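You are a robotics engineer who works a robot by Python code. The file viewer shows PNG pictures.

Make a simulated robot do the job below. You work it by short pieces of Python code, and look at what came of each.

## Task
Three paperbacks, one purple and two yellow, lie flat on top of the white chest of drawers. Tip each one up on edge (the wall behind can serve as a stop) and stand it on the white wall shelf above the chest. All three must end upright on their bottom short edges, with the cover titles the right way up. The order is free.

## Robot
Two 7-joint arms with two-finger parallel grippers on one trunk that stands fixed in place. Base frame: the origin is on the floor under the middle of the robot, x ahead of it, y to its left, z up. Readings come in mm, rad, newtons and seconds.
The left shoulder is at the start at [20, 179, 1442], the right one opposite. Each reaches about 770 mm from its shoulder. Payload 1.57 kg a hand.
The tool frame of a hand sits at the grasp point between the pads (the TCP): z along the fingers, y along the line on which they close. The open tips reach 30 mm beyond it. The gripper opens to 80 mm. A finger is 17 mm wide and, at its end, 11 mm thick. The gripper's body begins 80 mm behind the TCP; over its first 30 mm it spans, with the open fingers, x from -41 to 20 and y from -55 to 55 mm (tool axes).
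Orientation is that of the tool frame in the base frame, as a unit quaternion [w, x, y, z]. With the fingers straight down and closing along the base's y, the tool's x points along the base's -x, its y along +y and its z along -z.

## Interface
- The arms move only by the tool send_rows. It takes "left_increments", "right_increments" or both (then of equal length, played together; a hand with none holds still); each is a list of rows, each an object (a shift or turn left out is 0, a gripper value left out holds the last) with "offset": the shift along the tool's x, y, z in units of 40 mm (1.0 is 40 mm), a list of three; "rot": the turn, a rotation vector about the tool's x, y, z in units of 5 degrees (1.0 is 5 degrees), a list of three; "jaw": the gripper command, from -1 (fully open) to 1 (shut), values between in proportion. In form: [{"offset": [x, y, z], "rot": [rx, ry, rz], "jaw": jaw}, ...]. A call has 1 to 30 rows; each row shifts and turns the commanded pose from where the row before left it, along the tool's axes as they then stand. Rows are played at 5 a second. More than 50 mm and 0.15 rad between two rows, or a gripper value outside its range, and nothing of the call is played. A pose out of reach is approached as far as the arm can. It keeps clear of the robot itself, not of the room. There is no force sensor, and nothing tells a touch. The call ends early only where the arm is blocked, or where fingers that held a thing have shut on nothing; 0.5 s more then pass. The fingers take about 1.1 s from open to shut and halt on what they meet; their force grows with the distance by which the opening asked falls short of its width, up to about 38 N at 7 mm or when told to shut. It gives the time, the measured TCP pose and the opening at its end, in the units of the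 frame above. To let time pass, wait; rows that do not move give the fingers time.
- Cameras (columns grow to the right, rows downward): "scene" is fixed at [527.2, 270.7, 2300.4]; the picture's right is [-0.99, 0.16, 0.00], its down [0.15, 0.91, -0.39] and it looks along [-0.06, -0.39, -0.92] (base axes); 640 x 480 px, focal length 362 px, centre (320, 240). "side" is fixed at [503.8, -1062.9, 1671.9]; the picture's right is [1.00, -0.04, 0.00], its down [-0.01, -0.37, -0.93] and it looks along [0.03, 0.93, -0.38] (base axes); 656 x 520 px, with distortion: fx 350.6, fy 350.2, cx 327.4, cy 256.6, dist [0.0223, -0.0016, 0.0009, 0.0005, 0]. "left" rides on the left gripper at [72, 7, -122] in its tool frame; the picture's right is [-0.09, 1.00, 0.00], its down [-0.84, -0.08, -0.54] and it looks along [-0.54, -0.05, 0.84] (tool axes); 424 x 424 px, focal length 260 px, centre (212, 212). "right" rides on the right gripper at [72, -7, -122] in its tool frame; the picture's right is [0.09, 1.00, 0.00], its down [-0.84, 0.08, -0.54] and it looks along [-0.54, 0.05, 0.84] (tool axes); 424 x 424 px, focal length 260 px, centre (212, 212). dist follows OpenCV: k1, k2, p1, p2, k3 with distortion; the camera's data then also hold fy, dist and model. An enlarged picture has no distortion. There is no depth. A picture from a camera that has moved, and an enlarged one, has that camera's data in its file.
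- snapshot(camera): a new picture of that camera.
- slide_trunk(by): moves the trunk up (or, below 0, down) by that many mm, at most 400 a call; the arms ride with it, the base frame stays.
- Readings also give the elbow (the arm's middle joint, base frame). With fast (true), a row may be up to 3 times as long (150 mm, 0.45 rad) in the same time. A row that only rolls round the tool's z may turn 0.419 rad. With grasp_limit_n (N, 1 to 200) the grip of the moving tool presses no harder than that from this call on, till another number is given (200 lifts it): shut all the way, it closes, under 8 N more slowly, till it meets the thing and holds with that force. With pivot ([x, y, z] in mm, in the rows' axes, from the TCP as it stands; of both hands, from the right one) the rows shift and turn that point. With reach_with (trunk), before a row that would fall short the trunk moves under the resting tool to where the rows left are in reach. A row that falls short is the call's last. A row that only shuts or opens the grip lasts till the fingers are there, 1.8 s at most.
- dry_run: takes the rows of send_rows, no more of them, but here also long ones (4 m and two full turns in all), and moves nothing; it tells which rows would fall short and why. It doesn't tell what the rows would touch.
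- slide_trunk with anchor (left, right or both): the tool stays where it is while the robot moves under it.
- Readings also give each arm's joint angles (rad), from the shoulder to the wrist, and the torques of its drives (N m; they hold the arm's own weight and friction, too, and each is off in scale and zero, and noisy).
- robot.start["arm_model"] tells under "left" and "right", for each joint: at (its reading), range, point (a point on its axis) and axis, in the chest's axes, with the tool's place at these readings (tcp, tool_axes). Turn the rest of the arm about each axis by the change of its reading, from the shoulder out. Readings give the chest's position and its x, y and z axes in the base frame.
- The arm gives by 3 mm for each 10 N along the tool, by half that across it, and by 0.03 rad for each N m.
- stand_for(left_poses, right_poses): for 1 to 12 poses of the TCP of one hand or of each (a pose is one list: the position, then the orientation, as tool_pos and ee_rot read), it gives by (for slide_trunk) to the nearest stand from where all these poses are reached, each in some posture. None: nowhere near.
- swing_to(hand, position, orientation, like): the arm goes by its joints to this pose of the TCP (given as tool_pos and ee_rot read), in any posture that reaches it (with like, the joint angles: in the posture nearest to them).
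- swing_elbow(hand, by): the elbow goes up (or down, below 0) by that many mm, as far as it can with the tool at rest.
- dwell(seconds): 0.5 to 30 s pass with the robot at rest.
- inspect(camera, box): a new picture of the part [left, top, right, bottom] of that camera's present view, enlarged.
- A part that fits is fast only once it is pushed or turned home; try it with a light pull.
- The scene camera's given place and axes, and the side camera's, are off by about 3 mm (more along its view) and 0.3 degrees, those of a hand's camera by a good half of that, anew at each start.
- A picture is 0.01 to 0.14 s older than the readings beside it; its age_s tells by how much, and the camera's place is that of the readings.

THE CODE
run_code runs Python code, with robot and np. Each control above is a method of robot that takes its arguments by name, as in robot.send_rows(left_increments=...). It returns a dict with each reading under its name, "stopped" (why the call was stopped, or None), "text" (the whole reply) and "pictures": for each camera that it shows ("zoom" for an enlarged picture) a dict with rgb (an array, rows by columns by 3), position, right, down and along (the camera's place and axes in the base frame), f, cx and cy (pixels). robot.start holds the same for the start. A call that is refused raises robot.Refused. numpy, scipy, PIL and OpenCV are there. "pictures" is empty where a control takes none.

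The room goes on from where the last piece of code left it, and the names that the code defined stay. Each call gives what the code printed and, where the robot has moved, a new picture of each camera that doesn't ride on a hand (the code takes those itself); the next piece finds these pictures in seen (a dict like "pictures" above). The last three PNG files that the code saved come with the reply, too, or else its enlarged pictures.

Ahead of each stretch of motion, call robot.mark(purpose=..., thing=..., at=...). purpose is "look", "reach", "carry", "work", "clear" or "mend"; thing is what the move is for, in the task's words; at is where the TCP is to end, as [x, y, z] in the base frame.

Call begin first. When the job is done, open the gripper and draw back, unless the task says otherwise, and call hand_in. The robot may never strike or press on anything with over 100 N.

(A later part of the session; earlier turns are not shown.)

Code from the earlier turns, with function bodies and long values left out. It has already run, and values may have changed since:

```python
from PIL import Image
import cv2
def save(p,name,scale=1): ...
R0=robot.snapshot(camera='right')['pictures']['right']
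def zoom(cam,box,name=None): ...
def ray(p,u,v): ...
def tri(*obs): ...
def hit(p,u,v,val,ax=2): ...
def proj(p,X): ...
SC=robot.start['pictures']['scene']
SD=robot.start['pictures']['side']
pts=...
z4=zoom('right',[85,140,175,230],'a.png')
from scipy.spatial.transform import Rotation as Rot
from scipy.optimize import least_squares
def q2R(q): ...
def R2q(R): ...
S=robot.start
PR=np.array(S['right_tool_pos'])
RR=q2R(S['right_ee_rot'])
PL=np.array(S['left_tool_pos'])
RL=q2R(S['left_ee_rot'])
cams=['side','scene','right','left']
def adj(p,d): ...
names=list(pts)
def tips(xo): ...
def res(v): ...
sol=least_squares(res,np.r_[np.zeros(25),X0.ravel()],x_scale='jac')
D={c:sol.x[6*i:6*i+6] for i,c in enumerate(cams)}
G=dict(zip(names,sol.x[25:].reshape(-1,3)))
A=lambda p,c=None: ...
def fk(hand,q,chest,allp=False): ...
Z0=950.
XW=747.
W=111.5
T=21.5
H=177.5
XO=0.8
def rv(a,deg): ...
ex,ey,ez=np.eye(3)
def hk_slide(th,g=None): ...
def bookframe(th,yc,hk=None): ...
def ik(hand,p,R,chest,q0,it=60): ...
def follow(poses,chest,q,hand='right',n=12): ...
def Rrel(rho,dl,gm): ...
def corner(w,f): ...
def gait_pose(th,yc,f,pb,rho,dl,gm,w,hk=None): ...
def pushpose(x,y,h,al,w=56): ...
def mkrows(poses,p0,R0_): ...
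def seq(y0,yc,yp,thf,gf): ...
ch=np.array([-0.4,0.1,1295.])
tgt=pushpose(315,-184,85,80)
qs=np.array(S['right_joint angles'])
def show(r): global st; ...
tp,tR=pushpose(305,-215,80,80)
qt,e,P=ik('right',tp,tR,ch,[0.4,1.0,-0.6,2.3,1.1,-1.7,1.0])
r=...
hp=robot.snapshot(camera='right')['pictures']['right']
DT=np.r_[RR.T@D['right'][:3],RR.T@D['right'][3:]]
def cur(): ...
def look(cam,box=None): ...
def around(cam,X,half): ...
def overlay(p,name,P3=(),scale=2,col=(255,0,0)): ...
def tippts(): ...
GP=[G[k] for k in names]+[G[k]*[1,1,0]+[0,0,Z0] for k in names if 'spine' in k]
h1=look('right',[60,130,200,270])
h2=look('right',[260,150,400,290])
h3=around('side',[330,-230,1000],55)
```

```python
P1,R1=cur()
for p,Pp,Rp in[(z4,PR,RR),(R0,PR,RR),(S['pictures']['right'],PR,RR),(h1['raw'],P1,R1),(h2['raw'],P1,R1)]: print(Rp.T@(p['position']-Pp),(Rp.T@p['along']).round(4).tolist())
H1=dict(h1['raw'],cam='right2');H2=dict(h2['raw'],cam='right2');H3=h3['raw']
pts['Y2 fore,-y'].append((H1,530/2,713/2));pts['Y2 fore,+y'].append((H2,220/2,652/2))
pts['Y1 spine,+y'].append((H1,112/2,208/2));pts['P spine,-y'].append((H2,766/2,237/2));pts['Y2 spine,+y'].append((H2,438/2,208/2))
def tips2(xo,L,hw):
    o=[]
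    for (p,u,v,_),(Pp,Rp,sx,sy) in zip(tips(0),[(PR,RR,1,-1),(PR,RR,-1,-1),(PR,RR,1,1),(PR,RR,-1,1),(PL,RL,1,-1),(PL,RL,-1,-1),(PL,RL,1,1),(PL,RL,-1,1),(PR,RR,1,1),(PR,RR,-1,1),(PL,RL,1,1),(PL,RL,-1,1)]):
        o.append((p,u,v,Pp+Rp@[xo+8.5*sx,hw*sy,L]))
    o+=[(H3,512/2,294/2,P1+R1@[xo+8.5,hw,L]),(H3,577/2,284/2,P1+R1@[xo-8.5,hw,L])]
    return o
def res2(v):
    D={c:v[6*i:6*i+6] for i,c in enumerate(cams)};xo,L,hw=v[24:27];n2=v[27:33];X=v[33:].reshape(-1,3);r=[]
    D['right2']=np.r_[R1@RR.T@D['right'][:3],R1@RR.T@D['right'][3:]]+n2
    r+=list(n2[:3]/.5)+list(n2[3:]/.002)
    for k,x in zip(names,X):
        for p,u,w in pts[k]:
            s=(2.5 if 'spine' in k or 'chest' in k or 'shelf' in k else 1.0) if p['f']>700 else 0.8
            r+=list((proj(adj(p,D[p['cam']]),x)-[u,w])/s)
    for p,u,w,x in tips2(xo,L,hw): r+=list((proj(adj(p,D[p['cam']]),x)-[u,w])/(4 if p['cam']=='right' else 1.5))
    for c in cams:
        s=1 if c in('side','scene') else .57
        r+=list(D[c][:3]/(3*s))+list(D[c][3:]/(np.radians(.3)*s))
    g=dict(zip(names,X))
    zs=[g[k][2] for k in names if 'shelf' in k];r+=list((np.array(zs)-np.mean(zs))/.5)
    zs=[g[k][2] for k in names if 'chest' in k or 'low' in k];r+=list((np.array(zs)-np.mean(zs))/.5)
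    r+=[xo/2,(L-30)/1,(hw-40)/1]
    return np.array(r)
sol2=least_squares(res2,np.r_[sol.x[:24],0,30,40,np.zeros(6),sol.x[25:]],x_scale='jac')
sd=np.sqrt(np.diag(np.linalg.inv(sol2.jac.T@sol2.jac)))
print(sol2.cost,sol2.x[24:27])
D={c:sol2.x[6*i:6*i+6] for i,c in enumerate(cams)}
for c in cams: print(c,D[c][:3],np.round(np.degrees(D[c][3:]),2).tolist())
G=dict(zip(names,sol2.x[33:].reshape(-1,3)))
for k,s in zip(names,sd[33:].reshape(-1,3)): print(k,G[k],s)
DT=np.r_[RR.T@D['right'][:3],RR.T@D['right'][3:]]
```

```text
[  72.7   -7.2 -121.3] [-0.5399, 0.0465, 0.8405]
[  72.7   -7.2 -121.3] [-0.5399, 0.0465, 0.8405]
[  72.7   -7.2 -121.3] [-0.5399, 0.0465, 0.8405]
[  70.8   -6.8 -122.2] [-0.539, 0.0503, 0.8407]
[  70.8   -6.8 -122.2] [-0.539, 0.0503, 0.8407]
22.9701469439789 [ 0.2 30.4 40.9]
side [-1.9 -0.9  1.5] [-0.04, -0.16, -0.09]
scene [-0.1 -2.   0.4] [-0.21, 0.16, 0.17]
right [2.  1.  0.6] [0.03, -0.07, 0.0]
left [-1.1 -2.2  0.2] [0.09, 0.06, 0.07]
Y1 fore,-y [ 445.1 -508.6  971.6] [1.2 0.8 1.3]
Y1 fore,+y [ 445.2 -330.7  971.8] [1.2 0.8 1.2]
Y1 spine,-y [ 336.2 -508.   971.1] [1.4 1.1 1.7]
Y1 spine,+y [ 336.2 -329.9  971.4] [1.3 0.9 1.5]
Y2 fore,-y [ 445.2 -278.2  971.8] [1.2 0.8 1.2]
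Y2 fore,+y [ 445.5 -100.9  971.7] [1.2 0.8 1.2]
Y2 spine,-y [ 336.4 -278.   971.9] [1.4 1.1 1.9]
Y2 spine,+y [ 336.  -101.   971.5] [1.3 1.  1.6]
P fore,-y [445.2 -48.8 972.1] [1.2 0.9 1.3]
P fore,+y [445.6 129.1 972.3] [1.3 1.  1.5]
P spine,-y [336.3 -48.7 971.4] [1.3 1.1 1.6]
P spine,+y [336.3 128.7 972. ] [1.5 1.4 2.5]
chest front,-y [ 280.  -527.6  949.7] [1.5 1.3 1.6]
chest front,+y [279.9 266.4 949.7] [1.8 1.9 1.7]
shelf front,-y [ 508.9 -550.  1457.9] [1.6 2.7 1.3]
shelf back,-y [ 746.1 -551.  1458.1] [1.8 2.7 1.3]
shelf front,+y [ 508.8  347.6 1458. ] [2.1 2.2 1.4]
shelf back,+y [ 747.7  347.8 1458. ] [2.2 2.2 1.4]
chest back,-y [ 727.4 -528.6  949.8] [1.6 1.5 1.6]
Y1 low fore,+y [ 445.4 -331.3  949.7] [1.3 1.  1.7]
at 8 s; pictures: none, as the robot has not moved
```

```python
from scipy.interpolate import PchipInterpolator as PC
Z0=949.8;XW=747.5;XO=0.3
cmd=(tp.copy(),tR.copy())
def err():
    p,R=cur();print(' meas-cmd (base)',p-cmd[0],'(tool)',cmd[1].T@(p-cmd[0]),'rot deg (base)',np.degrees(Rot.from_matrix(R@cmd[1].T).as_rotvec()).round(2).tolist())
def dry(poses):
    t=robot.dry_run(right_increments=mkrows(poses,*cmd))['text'];print('dry:',t);return t
def play(poses,**kw):
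    global cmd
    rows=mkrows(poses,*cmd)
    print('rows',len(rows),'max step',max(np.linalg.norm(r['offset'])*40 for r in rows).round(1),'mm',max(np.linalg.norm(r['rot'])*5 for r in rows).round(1),'deg')
    r=robot.send_rows(right_increments=rows,**kw);cmd=(poses[-1][0].copy(),poses[-1][1].copy());show(r);err()
    extra=[k for k in r if k not in S and k not in('pictures',)]
    if extra: print({k:r[k] for k in extra})
    return r
def keys(K):
    K=np.array(K,float);f=PC(K[:,0],K[:,1:]);return f(np.arange(1,int(K[-1,0])+1))
K=[[0,305,-215,80,80],[1,306,-210,70,79.5],[3,314,-190,26,77],[5,326,-184,13,75],[6,336,-184,13,74],[8,372,-184,13,72],[17,592,-184,13,58],[19,625,-184,13,55.5],[21,637,-184,13,55]]
poses=[pushpose(*k) for k in keys(K)]
t=dry(poses)
dry([poses[4],poses[-1]]+[x[1] for x in seq(-190,-190,-190,53,5)[3:]])
```

```text
dry: every row is in reach
dry: every row is in reach
at 8 s; pictures: scene, side
```

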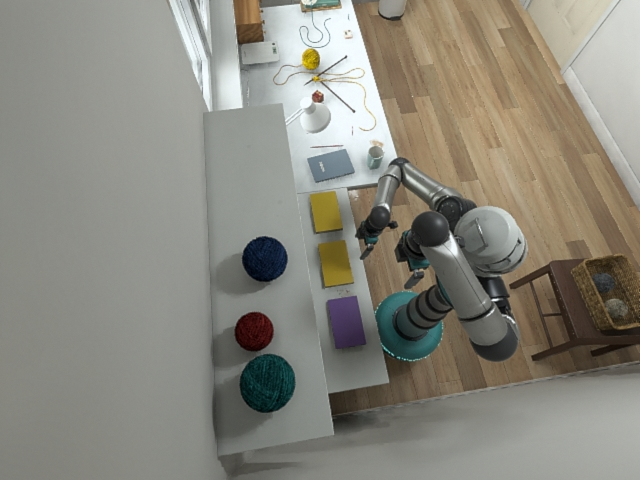

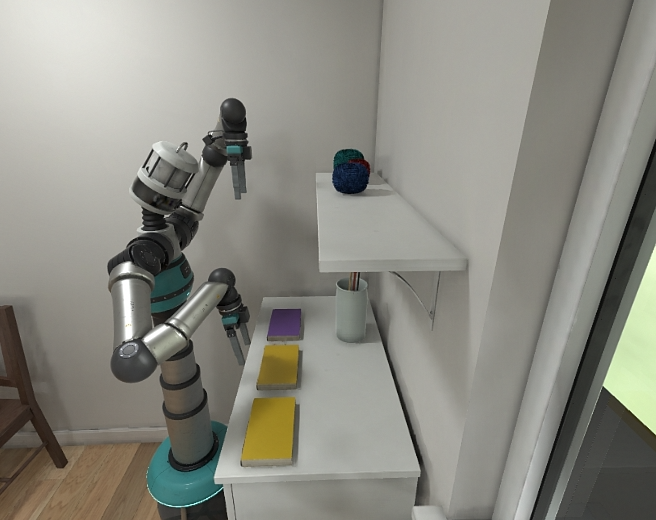

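```python
def mark(purpose,thing,p): robot.mark(purpose=purpose,thing=thing,at=[round(float(x),1) for x in p])
def bookpts(O,Rb): return [O+Rb@[u,y,n] for u in(0,W) for y in(-H/2,H/2) for n in(0,T)]
mark('reach','middle yellow paperback',poses[4][0])
r=play(poses[:5])
pm,Rm=cur()
if r['stopped'] is None and np.linalg.norm(pm-cmd[0])<3:
    mark('work','middle yellow paperback',poses[-1][0])
    r=play(poses[5:])
BP=bookpts(*bookframe(0,-189.5))
v1=around('side',[680,-230,985],55);overlay(v1,'a.png',BP+tippts())
v2=look('right');overlay(v2,'b.png',BP+tippts())
```

```text
rows 5 max step 25.5 mm 1.4 deg
t 9.2 stopped None pos [310.8, -184.0, 988.9] rot [0.131, 0.001, 0.991, 0.001] w 79.7
 q [0.449, 0.979, -0.752, 2.4, 0.817, -1.689, 1.07] tau [7.26, 4.41, 4.79, 2.85, -0.15, 0.25, -0.06] elbow [114.5, -411.4, 1140.1] chest [0.2, -0.4, 1292.9]
 meas-cmd (base) [ 0.5  0.  -0.8] (tool) [-0.3  0.   0.9] rot deg (base) [0.13, -0.06, -0.1]
{"right joints allow a turn about the tool's z of": [2.269, -4.363]}
rows 16 max step 26.2 mm 1.7 deg
t 12.7 stopped None pos [612.3, -184.1, 983.4] rot [0.301, -0.002, 0.954, 0.002] w 79.7
 q [0.908, 0.468, -0.834, 1.222, 0.59, -1.148, 0.532] tau [16.88, 0.78, 4.57, 3.36, -0.32, 0.71, -0.06] elbow [244.3, -292.7, 1141.1] chest [0.1, -0.4, 1292.8]
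 meas-cmd (base) [-0.8 -0.1  0.7] (tool) [ 0.2 -0.1 -1. ] rot deg (base) [0.15, -0.02, 0.29]
{"right joints allow a turn about the tool's z of": [3.316, -4.014]}
at 13 s; pictures: scene, side, a.png, b.png
```

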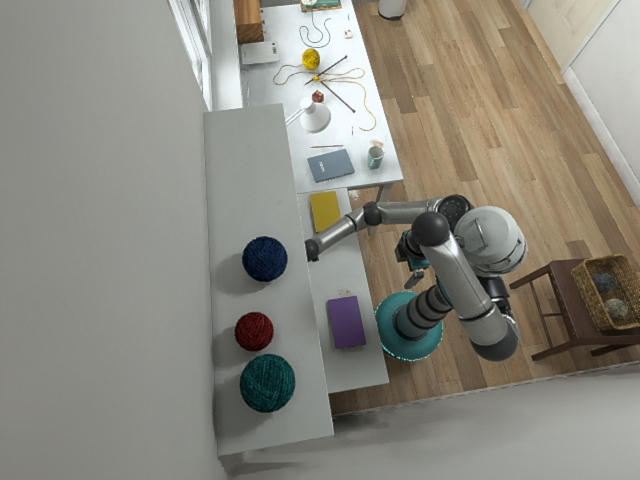

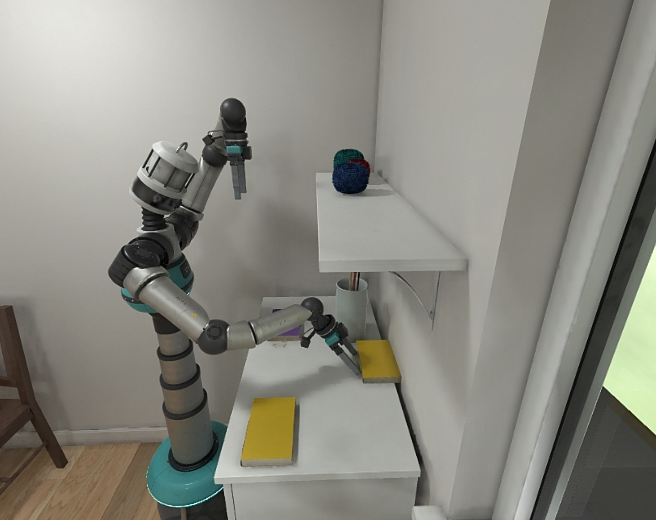

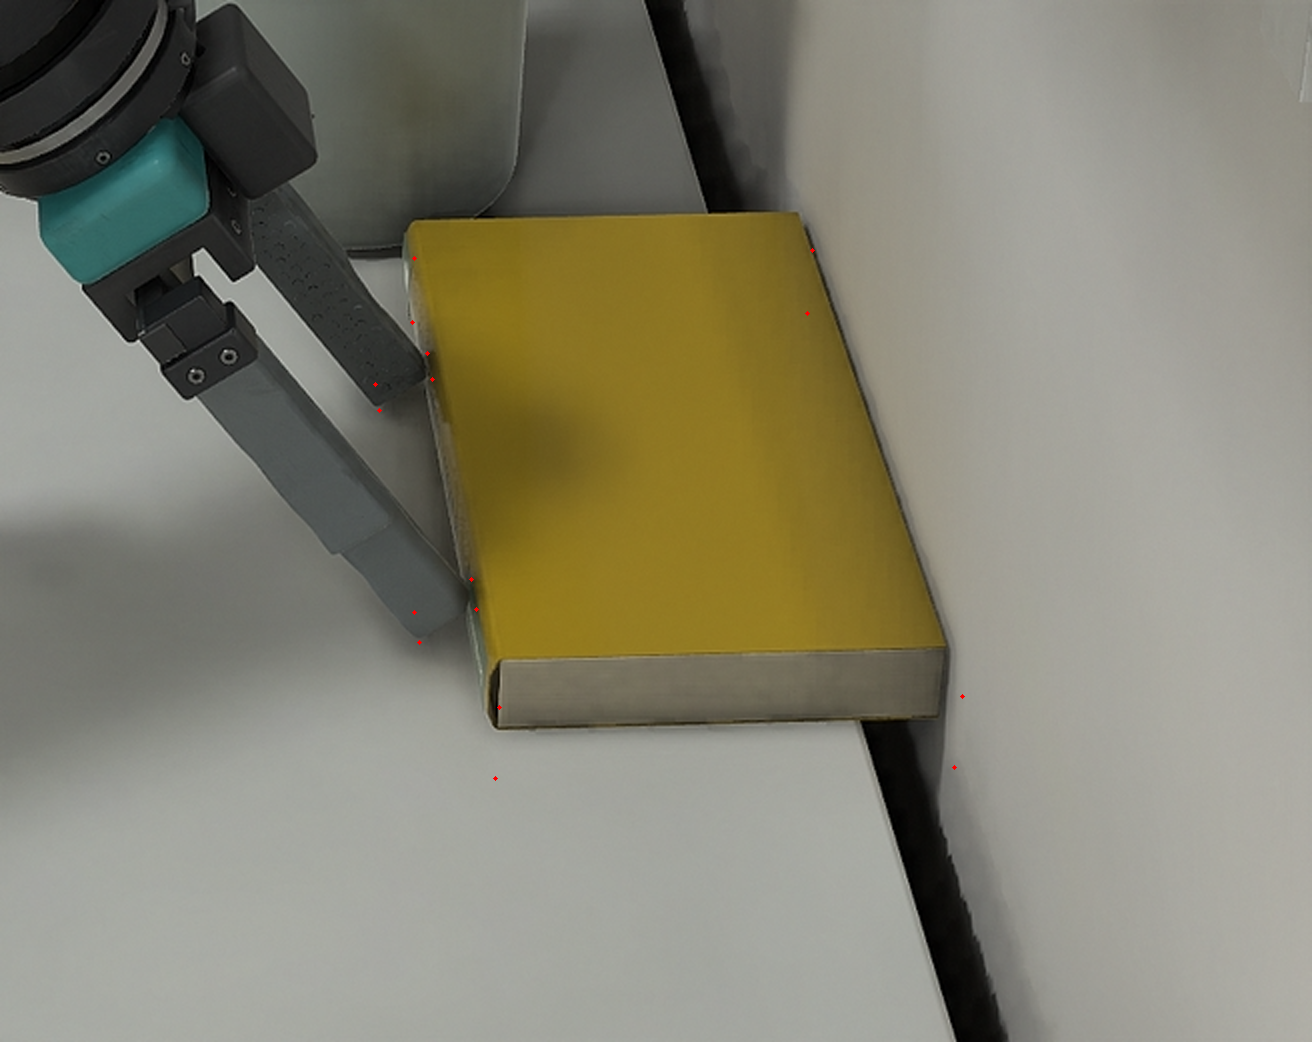

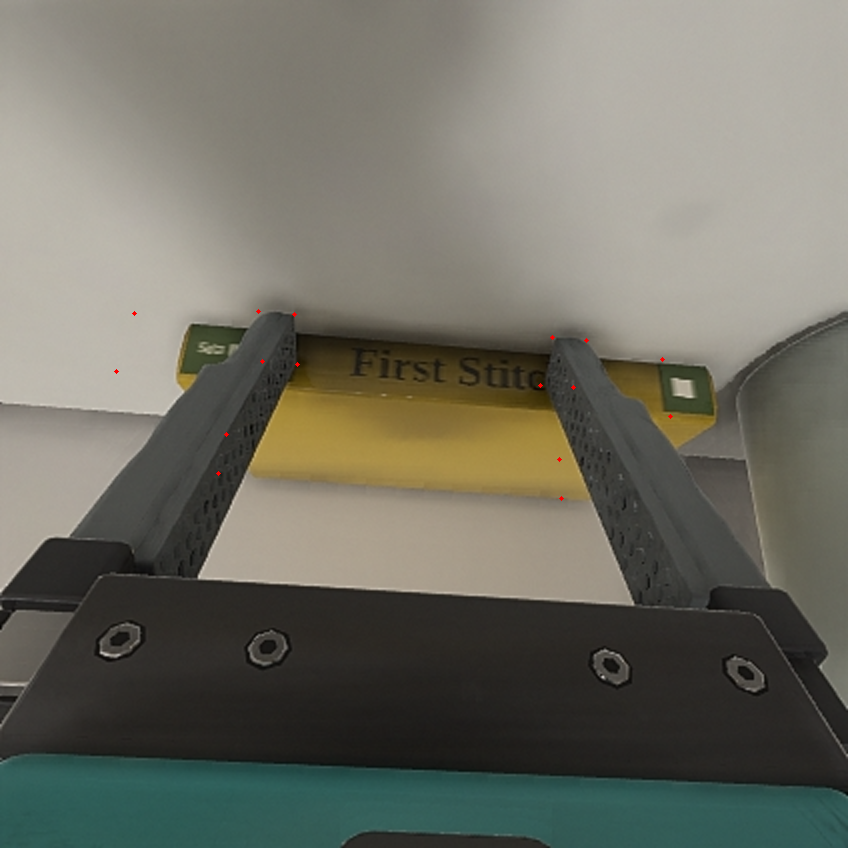

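```python
for uv,z in [((499,659),Z0+T),((945,646),Z0+T),((799,212),Z0+T),((413,221),Z0+T),((498,729),Z0),((938,717),Z0),((861,720),Z0)]:
    print(uv,hit(v1,uv[0]/2,uv[1]/2,z))
print(tri((v1,499/2,659/2),(v2,179/2,388/2)),tri((v1,413/2,221/2),(v2,716/2,421/2)))
print('pot base',hit(v1,380/2,260/2,Z0))
v3=look('right',[300,140,424,264]);overlay(v3,'a.png',tippts())
v4=around('side',[630,-60,1050],70);overlay(v4,'b.png',[[621.4,-19.9,1147.1],[619.2,-69,950],[571.8,-20,950]],scale=1)
```

```text
(499, 659) [ 638.2 -261.7  971.3]
(945, 646) [ 747.5 -260.8  971.3]
(799, 212) [747.4 -83.1 971.3]
(413, 221) [637.6 -83.7 971.3]
(498, 729) [ 638.9 -261.7  949.8]
(938, 717) [ 747.5 -261.2  949.8]
(861, 720) [ 728.3 -261.6  949.8]
(array([ 639.2, -260.7,  972.4]), array([1.7, 1.7])) (array([637.6, -84. , 971.2]), array([0.2, 0.2]))
pot base [630.2 -72.  949.8]
at 13 s; pictures: a.png, b.png
```

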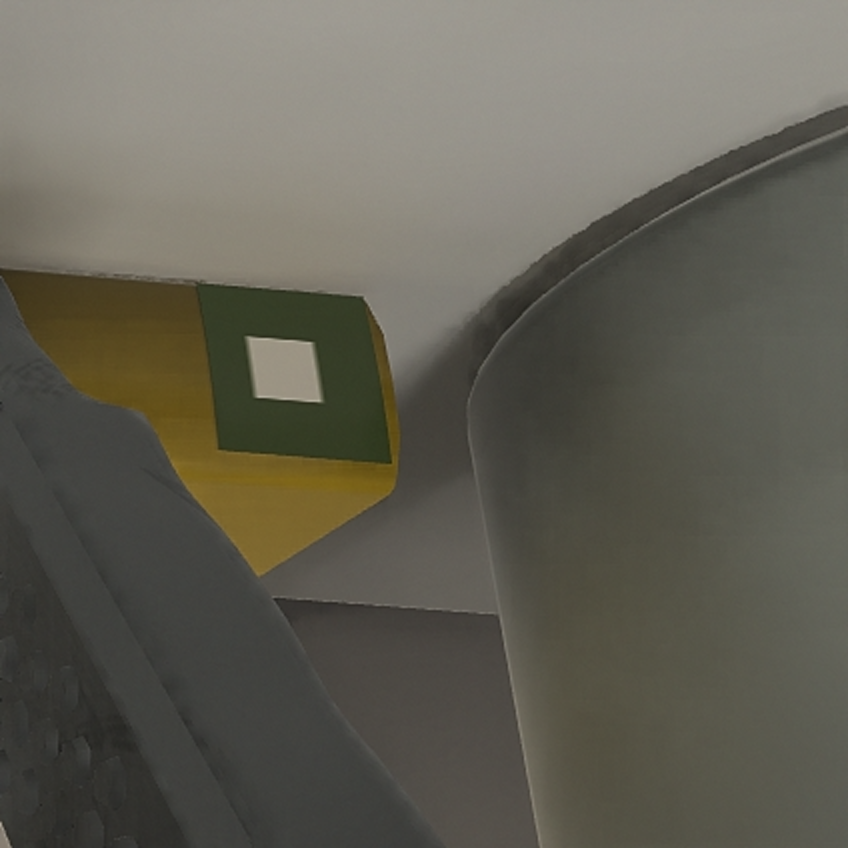

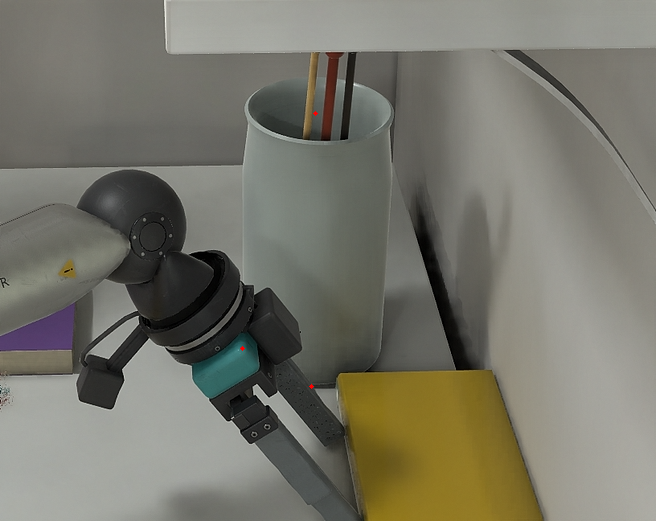

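```python
yc=-172.5;ya=28.5
# t, theta, u, n, rho, delta, gamma
K=[[0,0,1,13,0,0,55],[1,0,4.5,13,0,0,55],[2,2,4.8,13,0,0,52.5],[4,10,4.5,13,0,0,43],[8,27,3.5,13,0,0,23.3],[9,30,3.3,13,0,0,20]]
poses=[gait_pose(k[0],yc,'a',[k[1],ya,k[2]],k[3],k[4],k[5],80) for k in keys(K)]
mark('work','middle yellow paperback',poses[-1][0])
r=play(poses)
def views(th,yc,hk=None):
    global v1,v2
    BP=bookpts(*bookframe(th,yc,hk))
    v1=around('side',[680,yc-50,1000],55);overlay(v1,'a.png',BP+tippts())
    v2=look('right');overlay(v2,'b.png',BP+tippts())
views(30,yc)
```

```text
rows 9 max step 7.0 mm 0.8 deg
t 14.8 stopped None pos [625.1, -182.6, 1027.0] rot [0.341, -0.001, 0.94, 0.001] w 79.7
 q [0.939, 0.487, -0.808, 1.295, 0.559, -1.169, 0.557] tau [17.43, 1.34, 5.06, 3.06, -0.23, 0.49, -0.1] elbow [248.6, -296.5, 1149.7] chest [0.3, -0.1, 1292.8]
 meas-cmd (base) [ 1.1  1.4 -0.5] (tool) [-0.5  1.4  1.1] rot deg (base) [0.07, 0.12, 0.15]
{"right joints allow a turn about the tool's z of": [3.316, -4.014]}
at 15 s; pictures: scene, side, a.png, b.png
```

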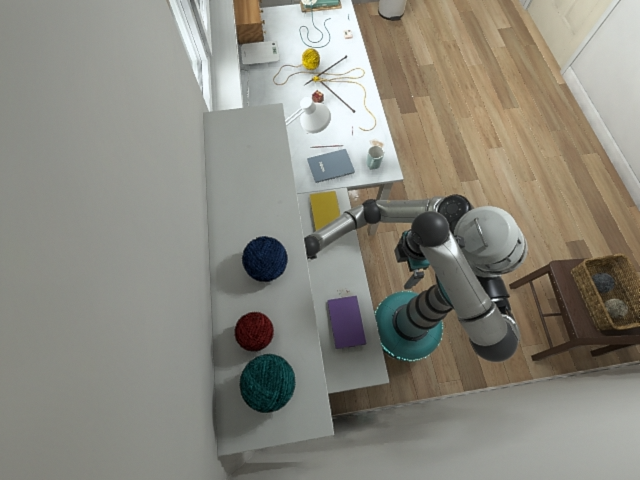

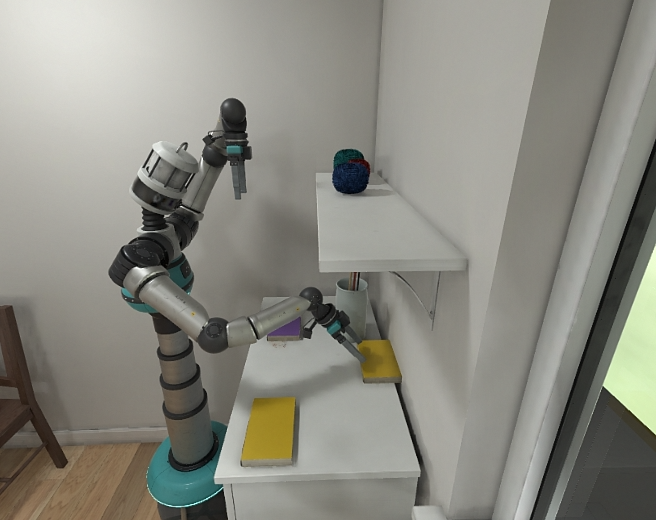

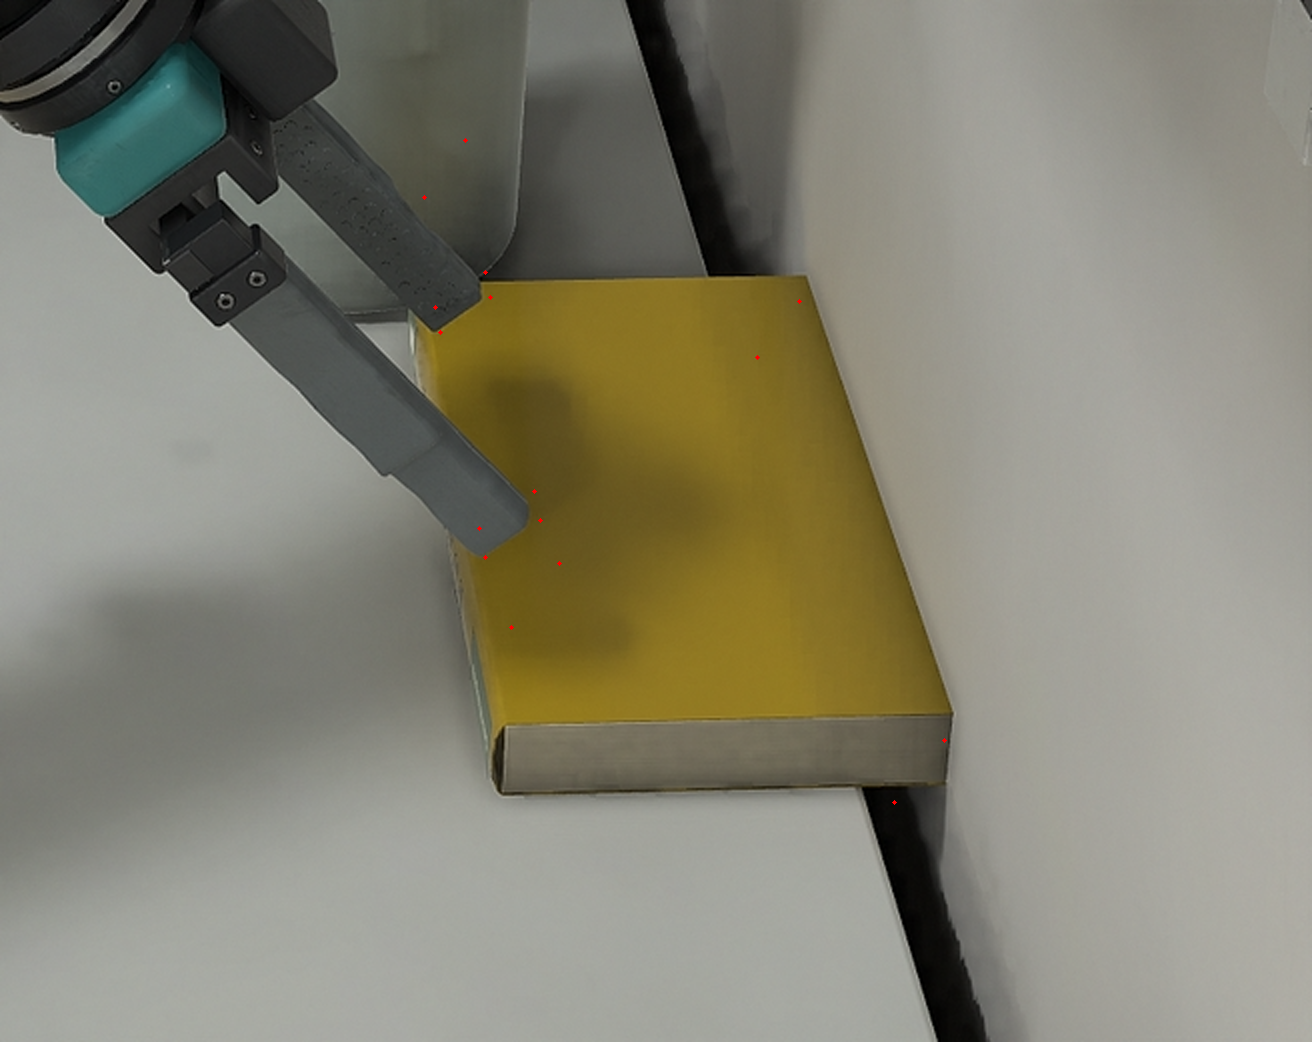

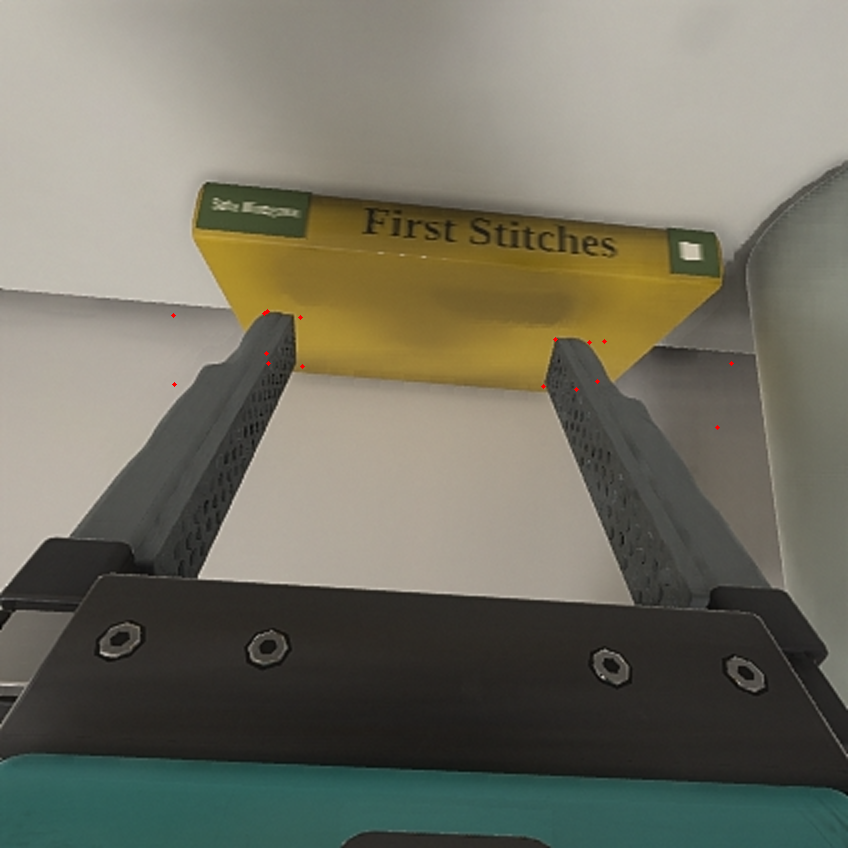

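```python
for uv,z in [((505,726),Z0+T),((952,713),Z0+T),((806,276),Z0+T),((502,795),Z0),((945,784),Z0),((862,787),Z0)]:
    print(uv,hit(v1,uv[0]/2,uv[1]/2,z))
for uv in [(191,232),(721,282)]: print(hit(v2,uv[0]/2,uv[1]/2,Z0+T))
v3=around('side',[745,-261,960],18);overlay(v3,'a.png',scale=1)
```

```text
(505, 726) [ 639.9 -262.   971.3]
(952, 713) [ 748.8 -261.1  971.3]
(806, 276) [749.1 -83.3 971.3]
(502, 795) [ 640.2 -261.5  949.8]
(945, 784) [ 748.8 -261.4  949.8]
(862, 787) [ 728.3 -261.7  949.8]
[ 638.3 -260.6  971.3]
[638.3 -84.8 971.3]
at 15 s; pictures: a.png
```

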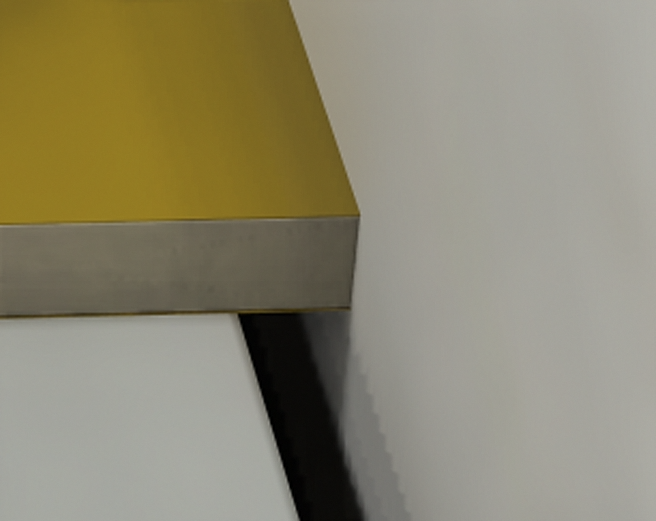

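```python
XW=749.;GAP=20.5;W=111.
c0=cmd[0]+cmd[1]@corner(80,'c');print(c0)
K=[[0,c0[0],-184,c0[2]-Z0,50],[2,631,-181,38,52],[4,631,-178,15,54],[5,637,-178,14,54],[6,643,-178,14,54]]
poses=[pushpose(*k) for k in keys(K)]
ya=34.5
K=[[0,0,5,14,0,0,54],[1,0.5,7,14,0,0,53.5],[2,3,7,14,0,0,51],[5,14,6.5,14,0,0,39]]
poses+=[gait_pose(k[0],yc,'a',[k[1],ya,k[2]],k[3],k[4],k[5],80) for k in keys(K)]
mark('mend','middle yellow paperback',poses[-1][0])
r=play(poses)
views(14,yc)
```

```text
[ 649.5 -184.  1009.8]
rows 11 max step 16.3 mm 1.3 deg
t 17.5 stopped None pos [620.9, -179.6, 1003.7] rot [0.316, 0.001, 0.949, 0.001] w 79.7
 q [0.929, 0.452, -0.81, 1.232, 0.565, -1.169, 0.536] tau [16.12, 1.46, 4.75, 3.88, -0.22, 0.66, -0.06] elbow [246.5, -287.9, 1146.0] chest [0.5, -0.3, 1292.8]
 meas-cmd (base) [-0.3 -1.6 -0.2] (tool) [ 0.3 -1.6 -0. ] rot deg (base) [0.14, 0.17, -0.07]
{"right joints allow a turn about the tool's z of": [3.316, -4.014]}
at 17 s; pictures: scene, side, a.png, b.png
```

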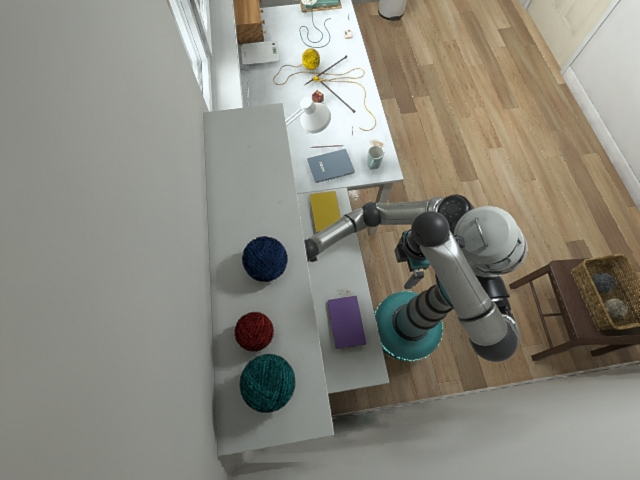

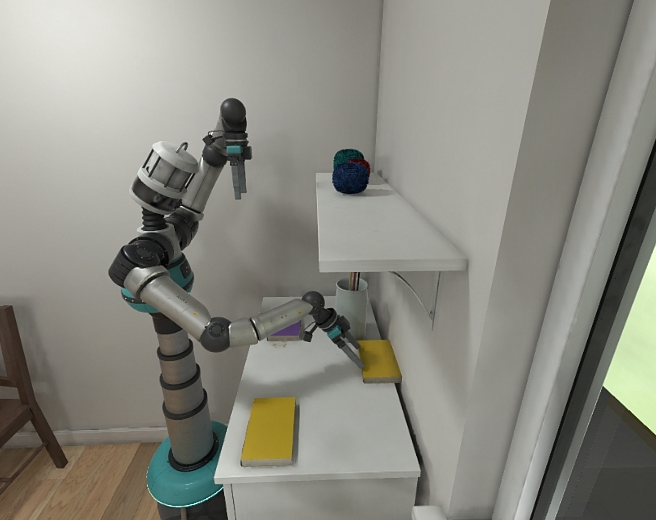

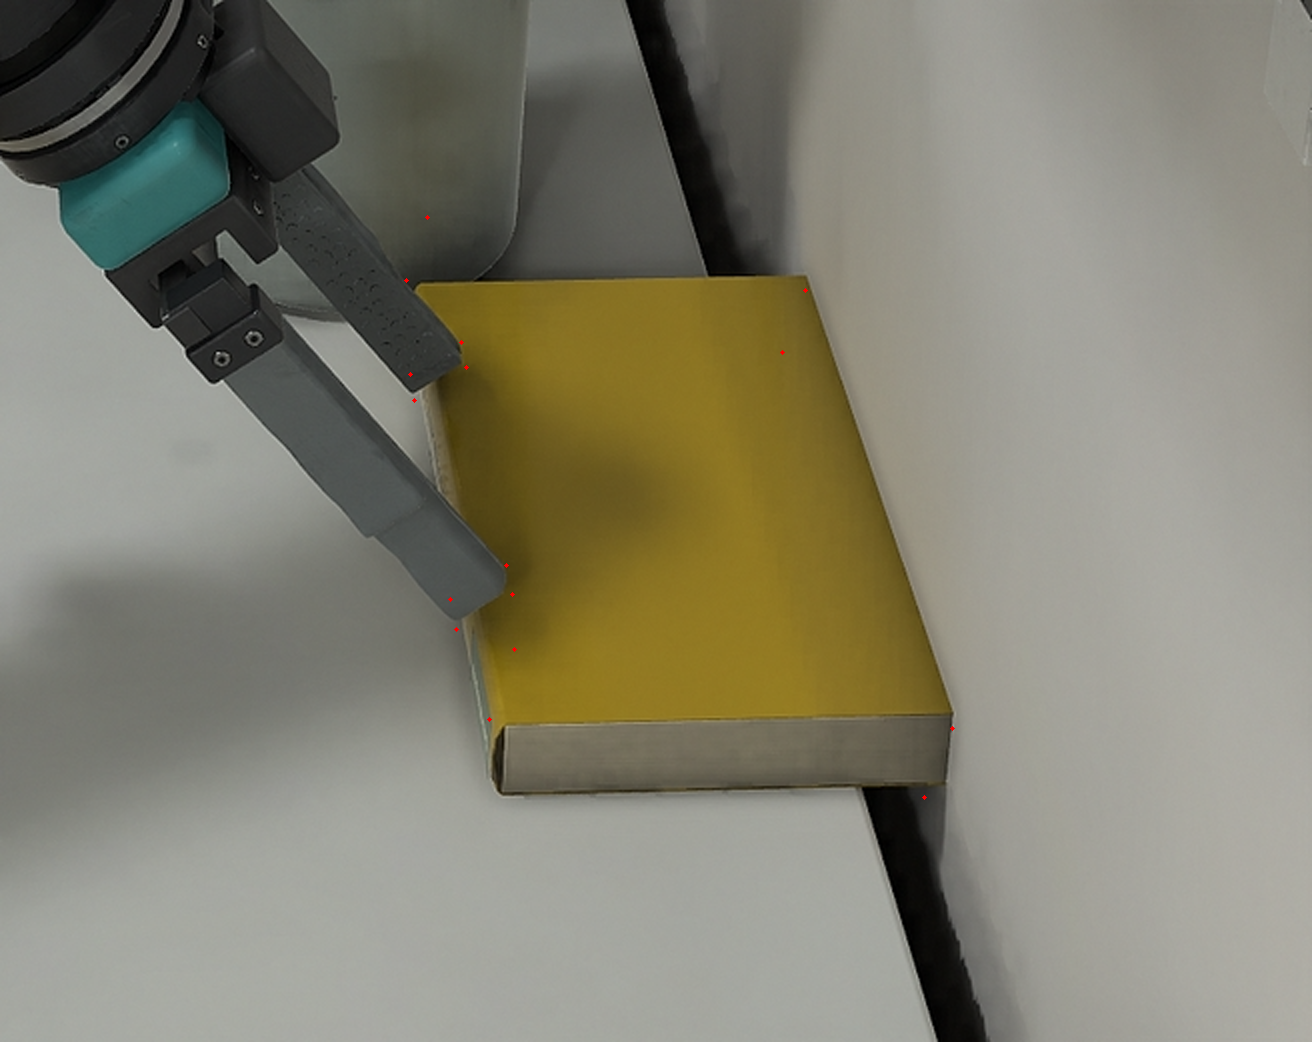

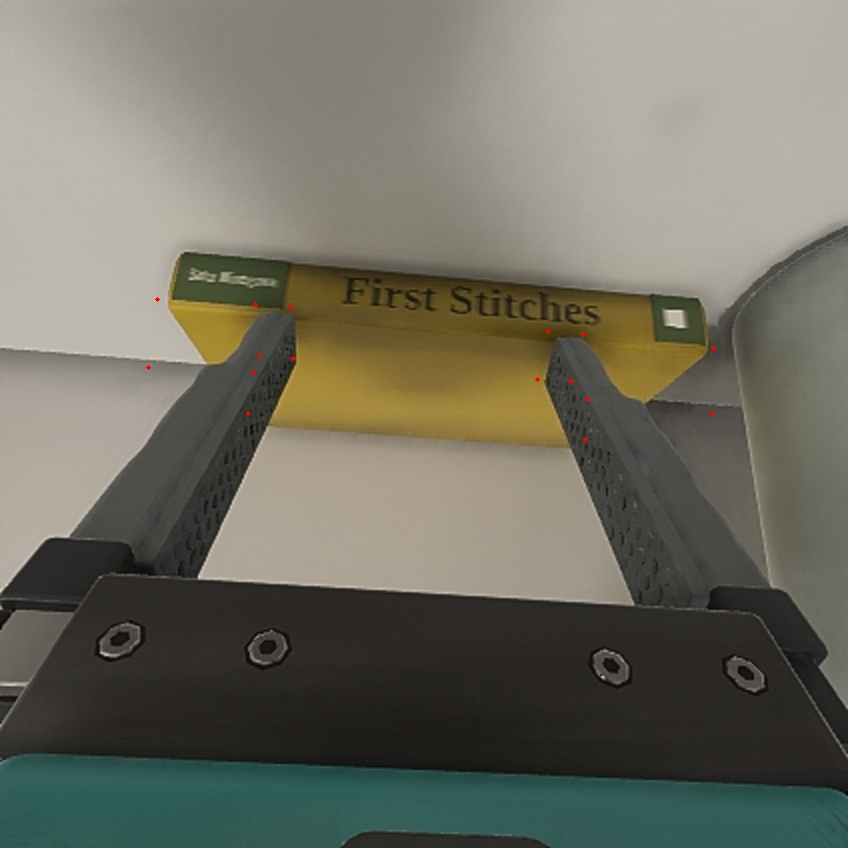

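```python
tau_free=np.array(st['right_joint torques'])
c0=cmd[0]+cmd[1]@corner(80,'c');print(c0)
K=[[0,c0[0],-178,c0[2]-Z0,53],[2,632,-178,24,57],[4,633,-178,10.5,60],[5,639,-178,10,60],[6,645,-178,10,60]]
poses=[pushpose(*k) for k in keys(K)]
mark('mend','middle yellow paperback',poses[-1][0])
r=play(poses)
def force(tau0):
    t,Rt,P,Ax=fk('right',st['right_joint angles'],np.array(st['chest position']),True)
    tip=t+Rt@[-8,0,30];J=np.cross(Ax,tip-P)/1000
    dt=np.array(st['right_joint torques'])-tau0;wt=1/np.array([.8,.6,.4,.5,.1,.12,.05])
    F=np.linalg.lstsq(J*wt[:,None],dt*wt,rcond=None)[0];print('force on book',F,'dtau',dt.round(2).tolist(),'fit',(J@F).round(2).tolist())
force(tau_free)
views(0,yc)
v3=around('side',[635,-222,962],18);overlay(v3,'c.png',tippts(),scale=1)
```

```text
[ 645.8 -178.   984.9]
rows 6 max step 9.8 mm 2.1 deg
t 19.1 stopped None pos [616.4, -177.9, 979.8] rot [0.249, 0.0, 0.969, 0.001] w 79.7
 q [0.981, 0.379, -0.817, 1.051, 0.642, -1.22, 0.445] tau [23.75, 0.52, 6.02, 4.22, -1.06, 3.61, -0.1] elbow [262.8, -267.6, 1154.0] chest [-1.7, 0.6, 1292.6]
 meas-cmd (base) [-6.5  0.1 -1.9] (tool) [ 6.6  0.1 -1.6] rot deg (base) [0.11, 1.18, 0.03]
{"right joints allow a turn about the tool's z of": [3.316, -3.665]}
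force on book [14.6  1.6  0.5] dtau [7.63, -0.94, 1.27, 0.34, -0.84, 2.95, -0.04] fit [5.21, -1.12, 1.84, 1.5, -0.91, 2.94, -0.01]
at 19 s; pictures: scene, side, a.png, b.png, c.png
```

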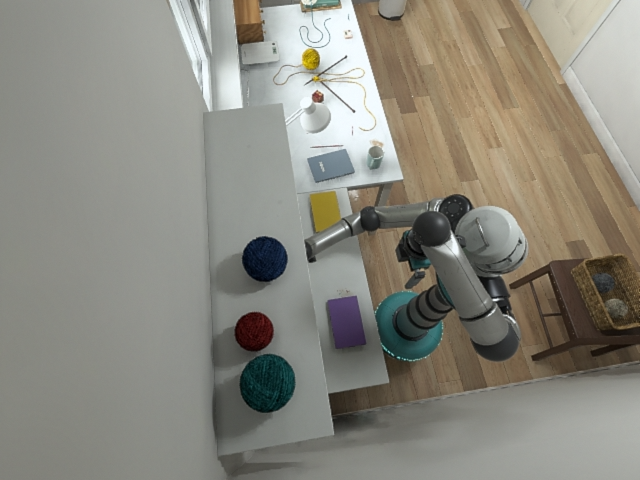

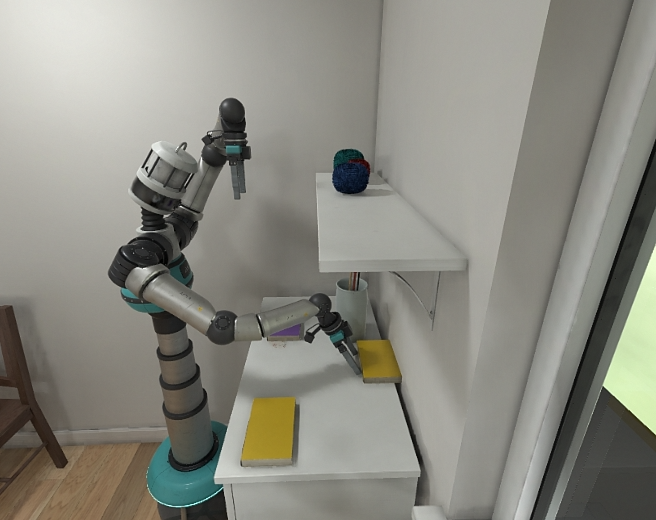

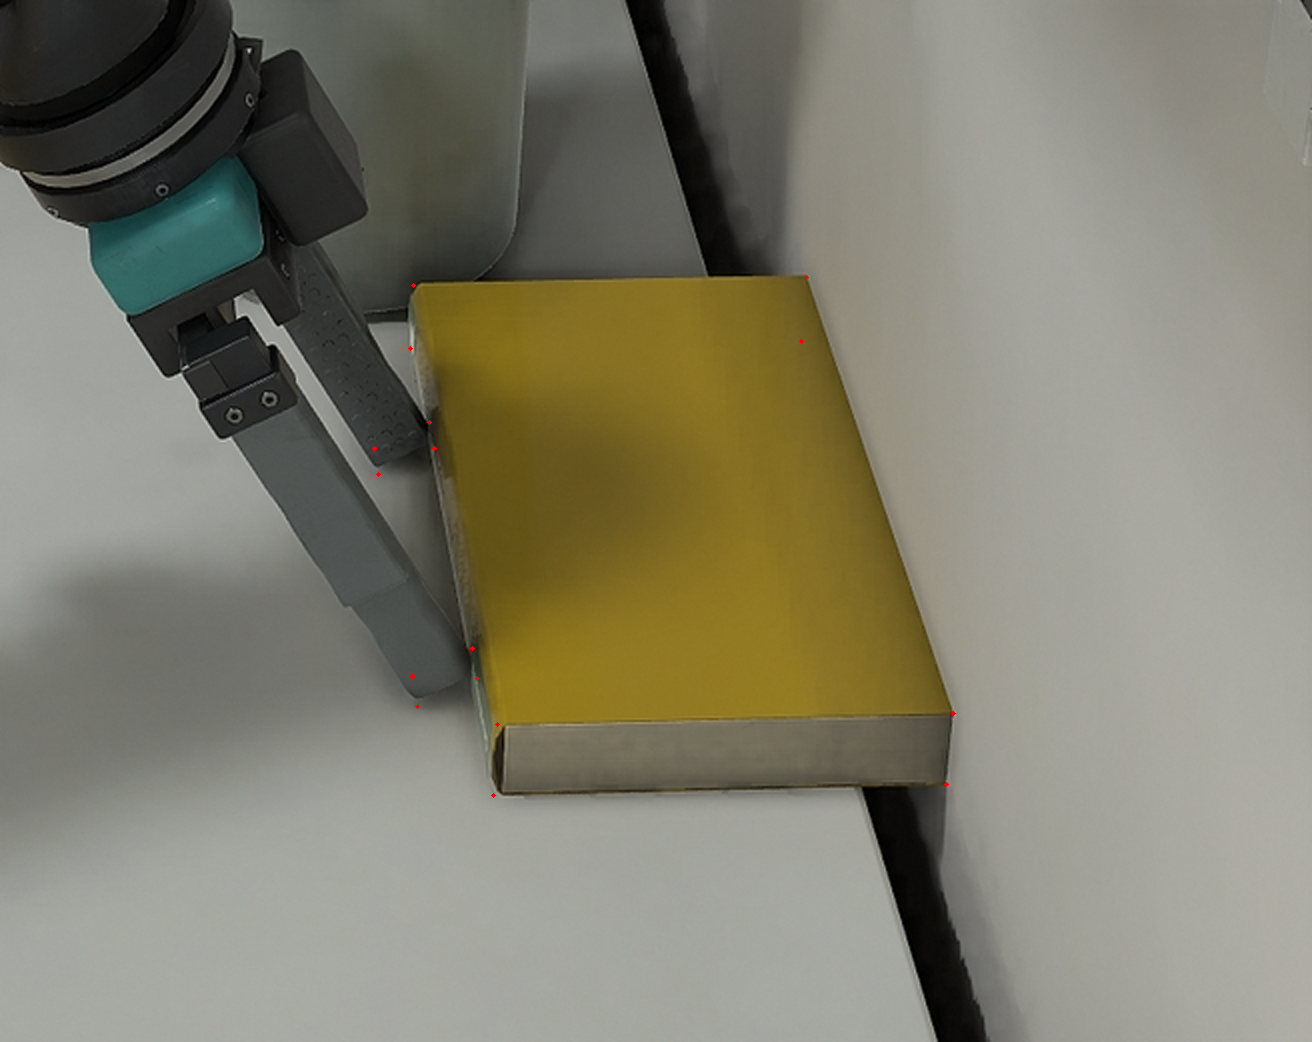

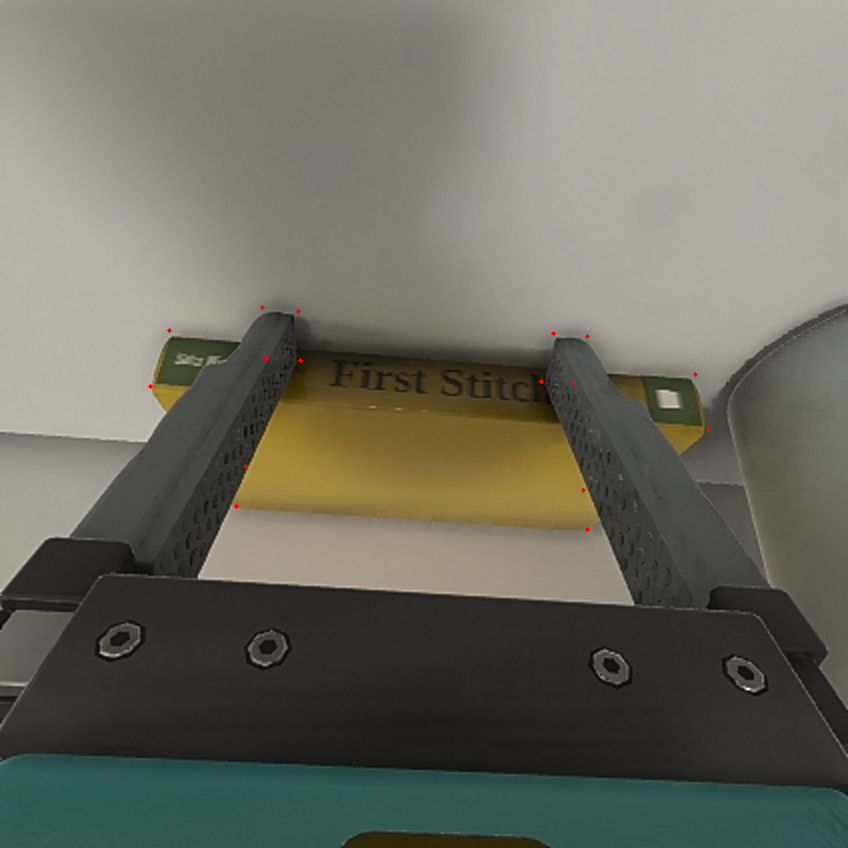

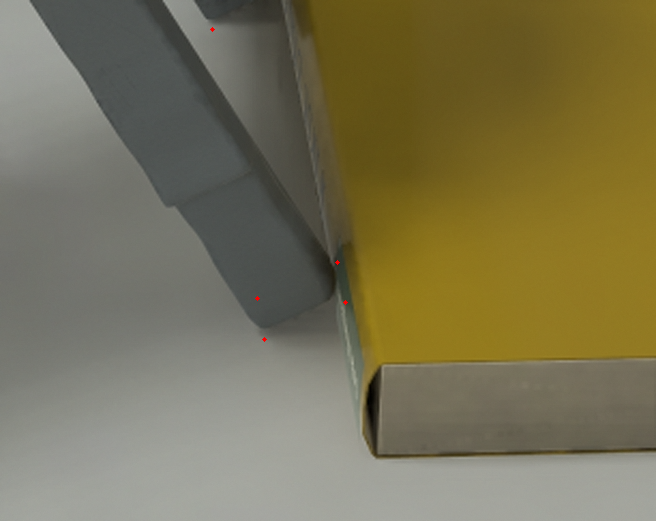

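```python
K=[[0,0,7,10,0,0,60],[1,1,9,10,0,0,59],[3,4.5,10,10,0,0,55]]
poses=[gait_pose(k[0],yc,'a',[k[1],ya,k[2]],k[3],k[4],k[5],80) for k in keys(K)]
mark('work','middle yellow paperback',poses[-1][0])
r=play(poses);force(tau_free)
print('corner',cur()[0]+cur()[1]@corner(80,'c'))
views(4.5,yc)
v3=around('side',[635,-222,962],18);overlay(v3,'c.png',tippts(),scale=1)
```

```text
rows 3 max step 2.7 mm 0.3 deg
t 19.9 stopped None pos [615.1, -178.8, 983.8] rot [0.248, 0.0, 0.969, 0.0] w 79.7
 q [0.988, 0.38, -0.815, 1.051, 0.646, -1.229, 0.442] tau [26.24, 0.41, 7.2, 5.26, -1.3, 4.82, -0.06] elbow [264.6, -269.1, 1159.6] chest [-1.9, 1.0, 1292.3]
 meas-cmd (base) [-10.   -0.8  -4.1] (tool) [10.7 -0.8 -1.6] rot deg (base) [0.0, 1.79, 0.0]
{"right joints allow a turn about the tool's z of": [3.316, -3.665]}
force on book [19.1  2.5  2.7] dtau [10.12, -1.05, 2.45, 1.38, -1.08, 4.16, 0.0] fit [7.97, -1.76, 2.82, 2.57, -1.21, 4.12, -0.02]
corner [ 636.7 -178.8  961.4]
at 20 s; pictures: scene, side, a.png, b.png, c.png
```

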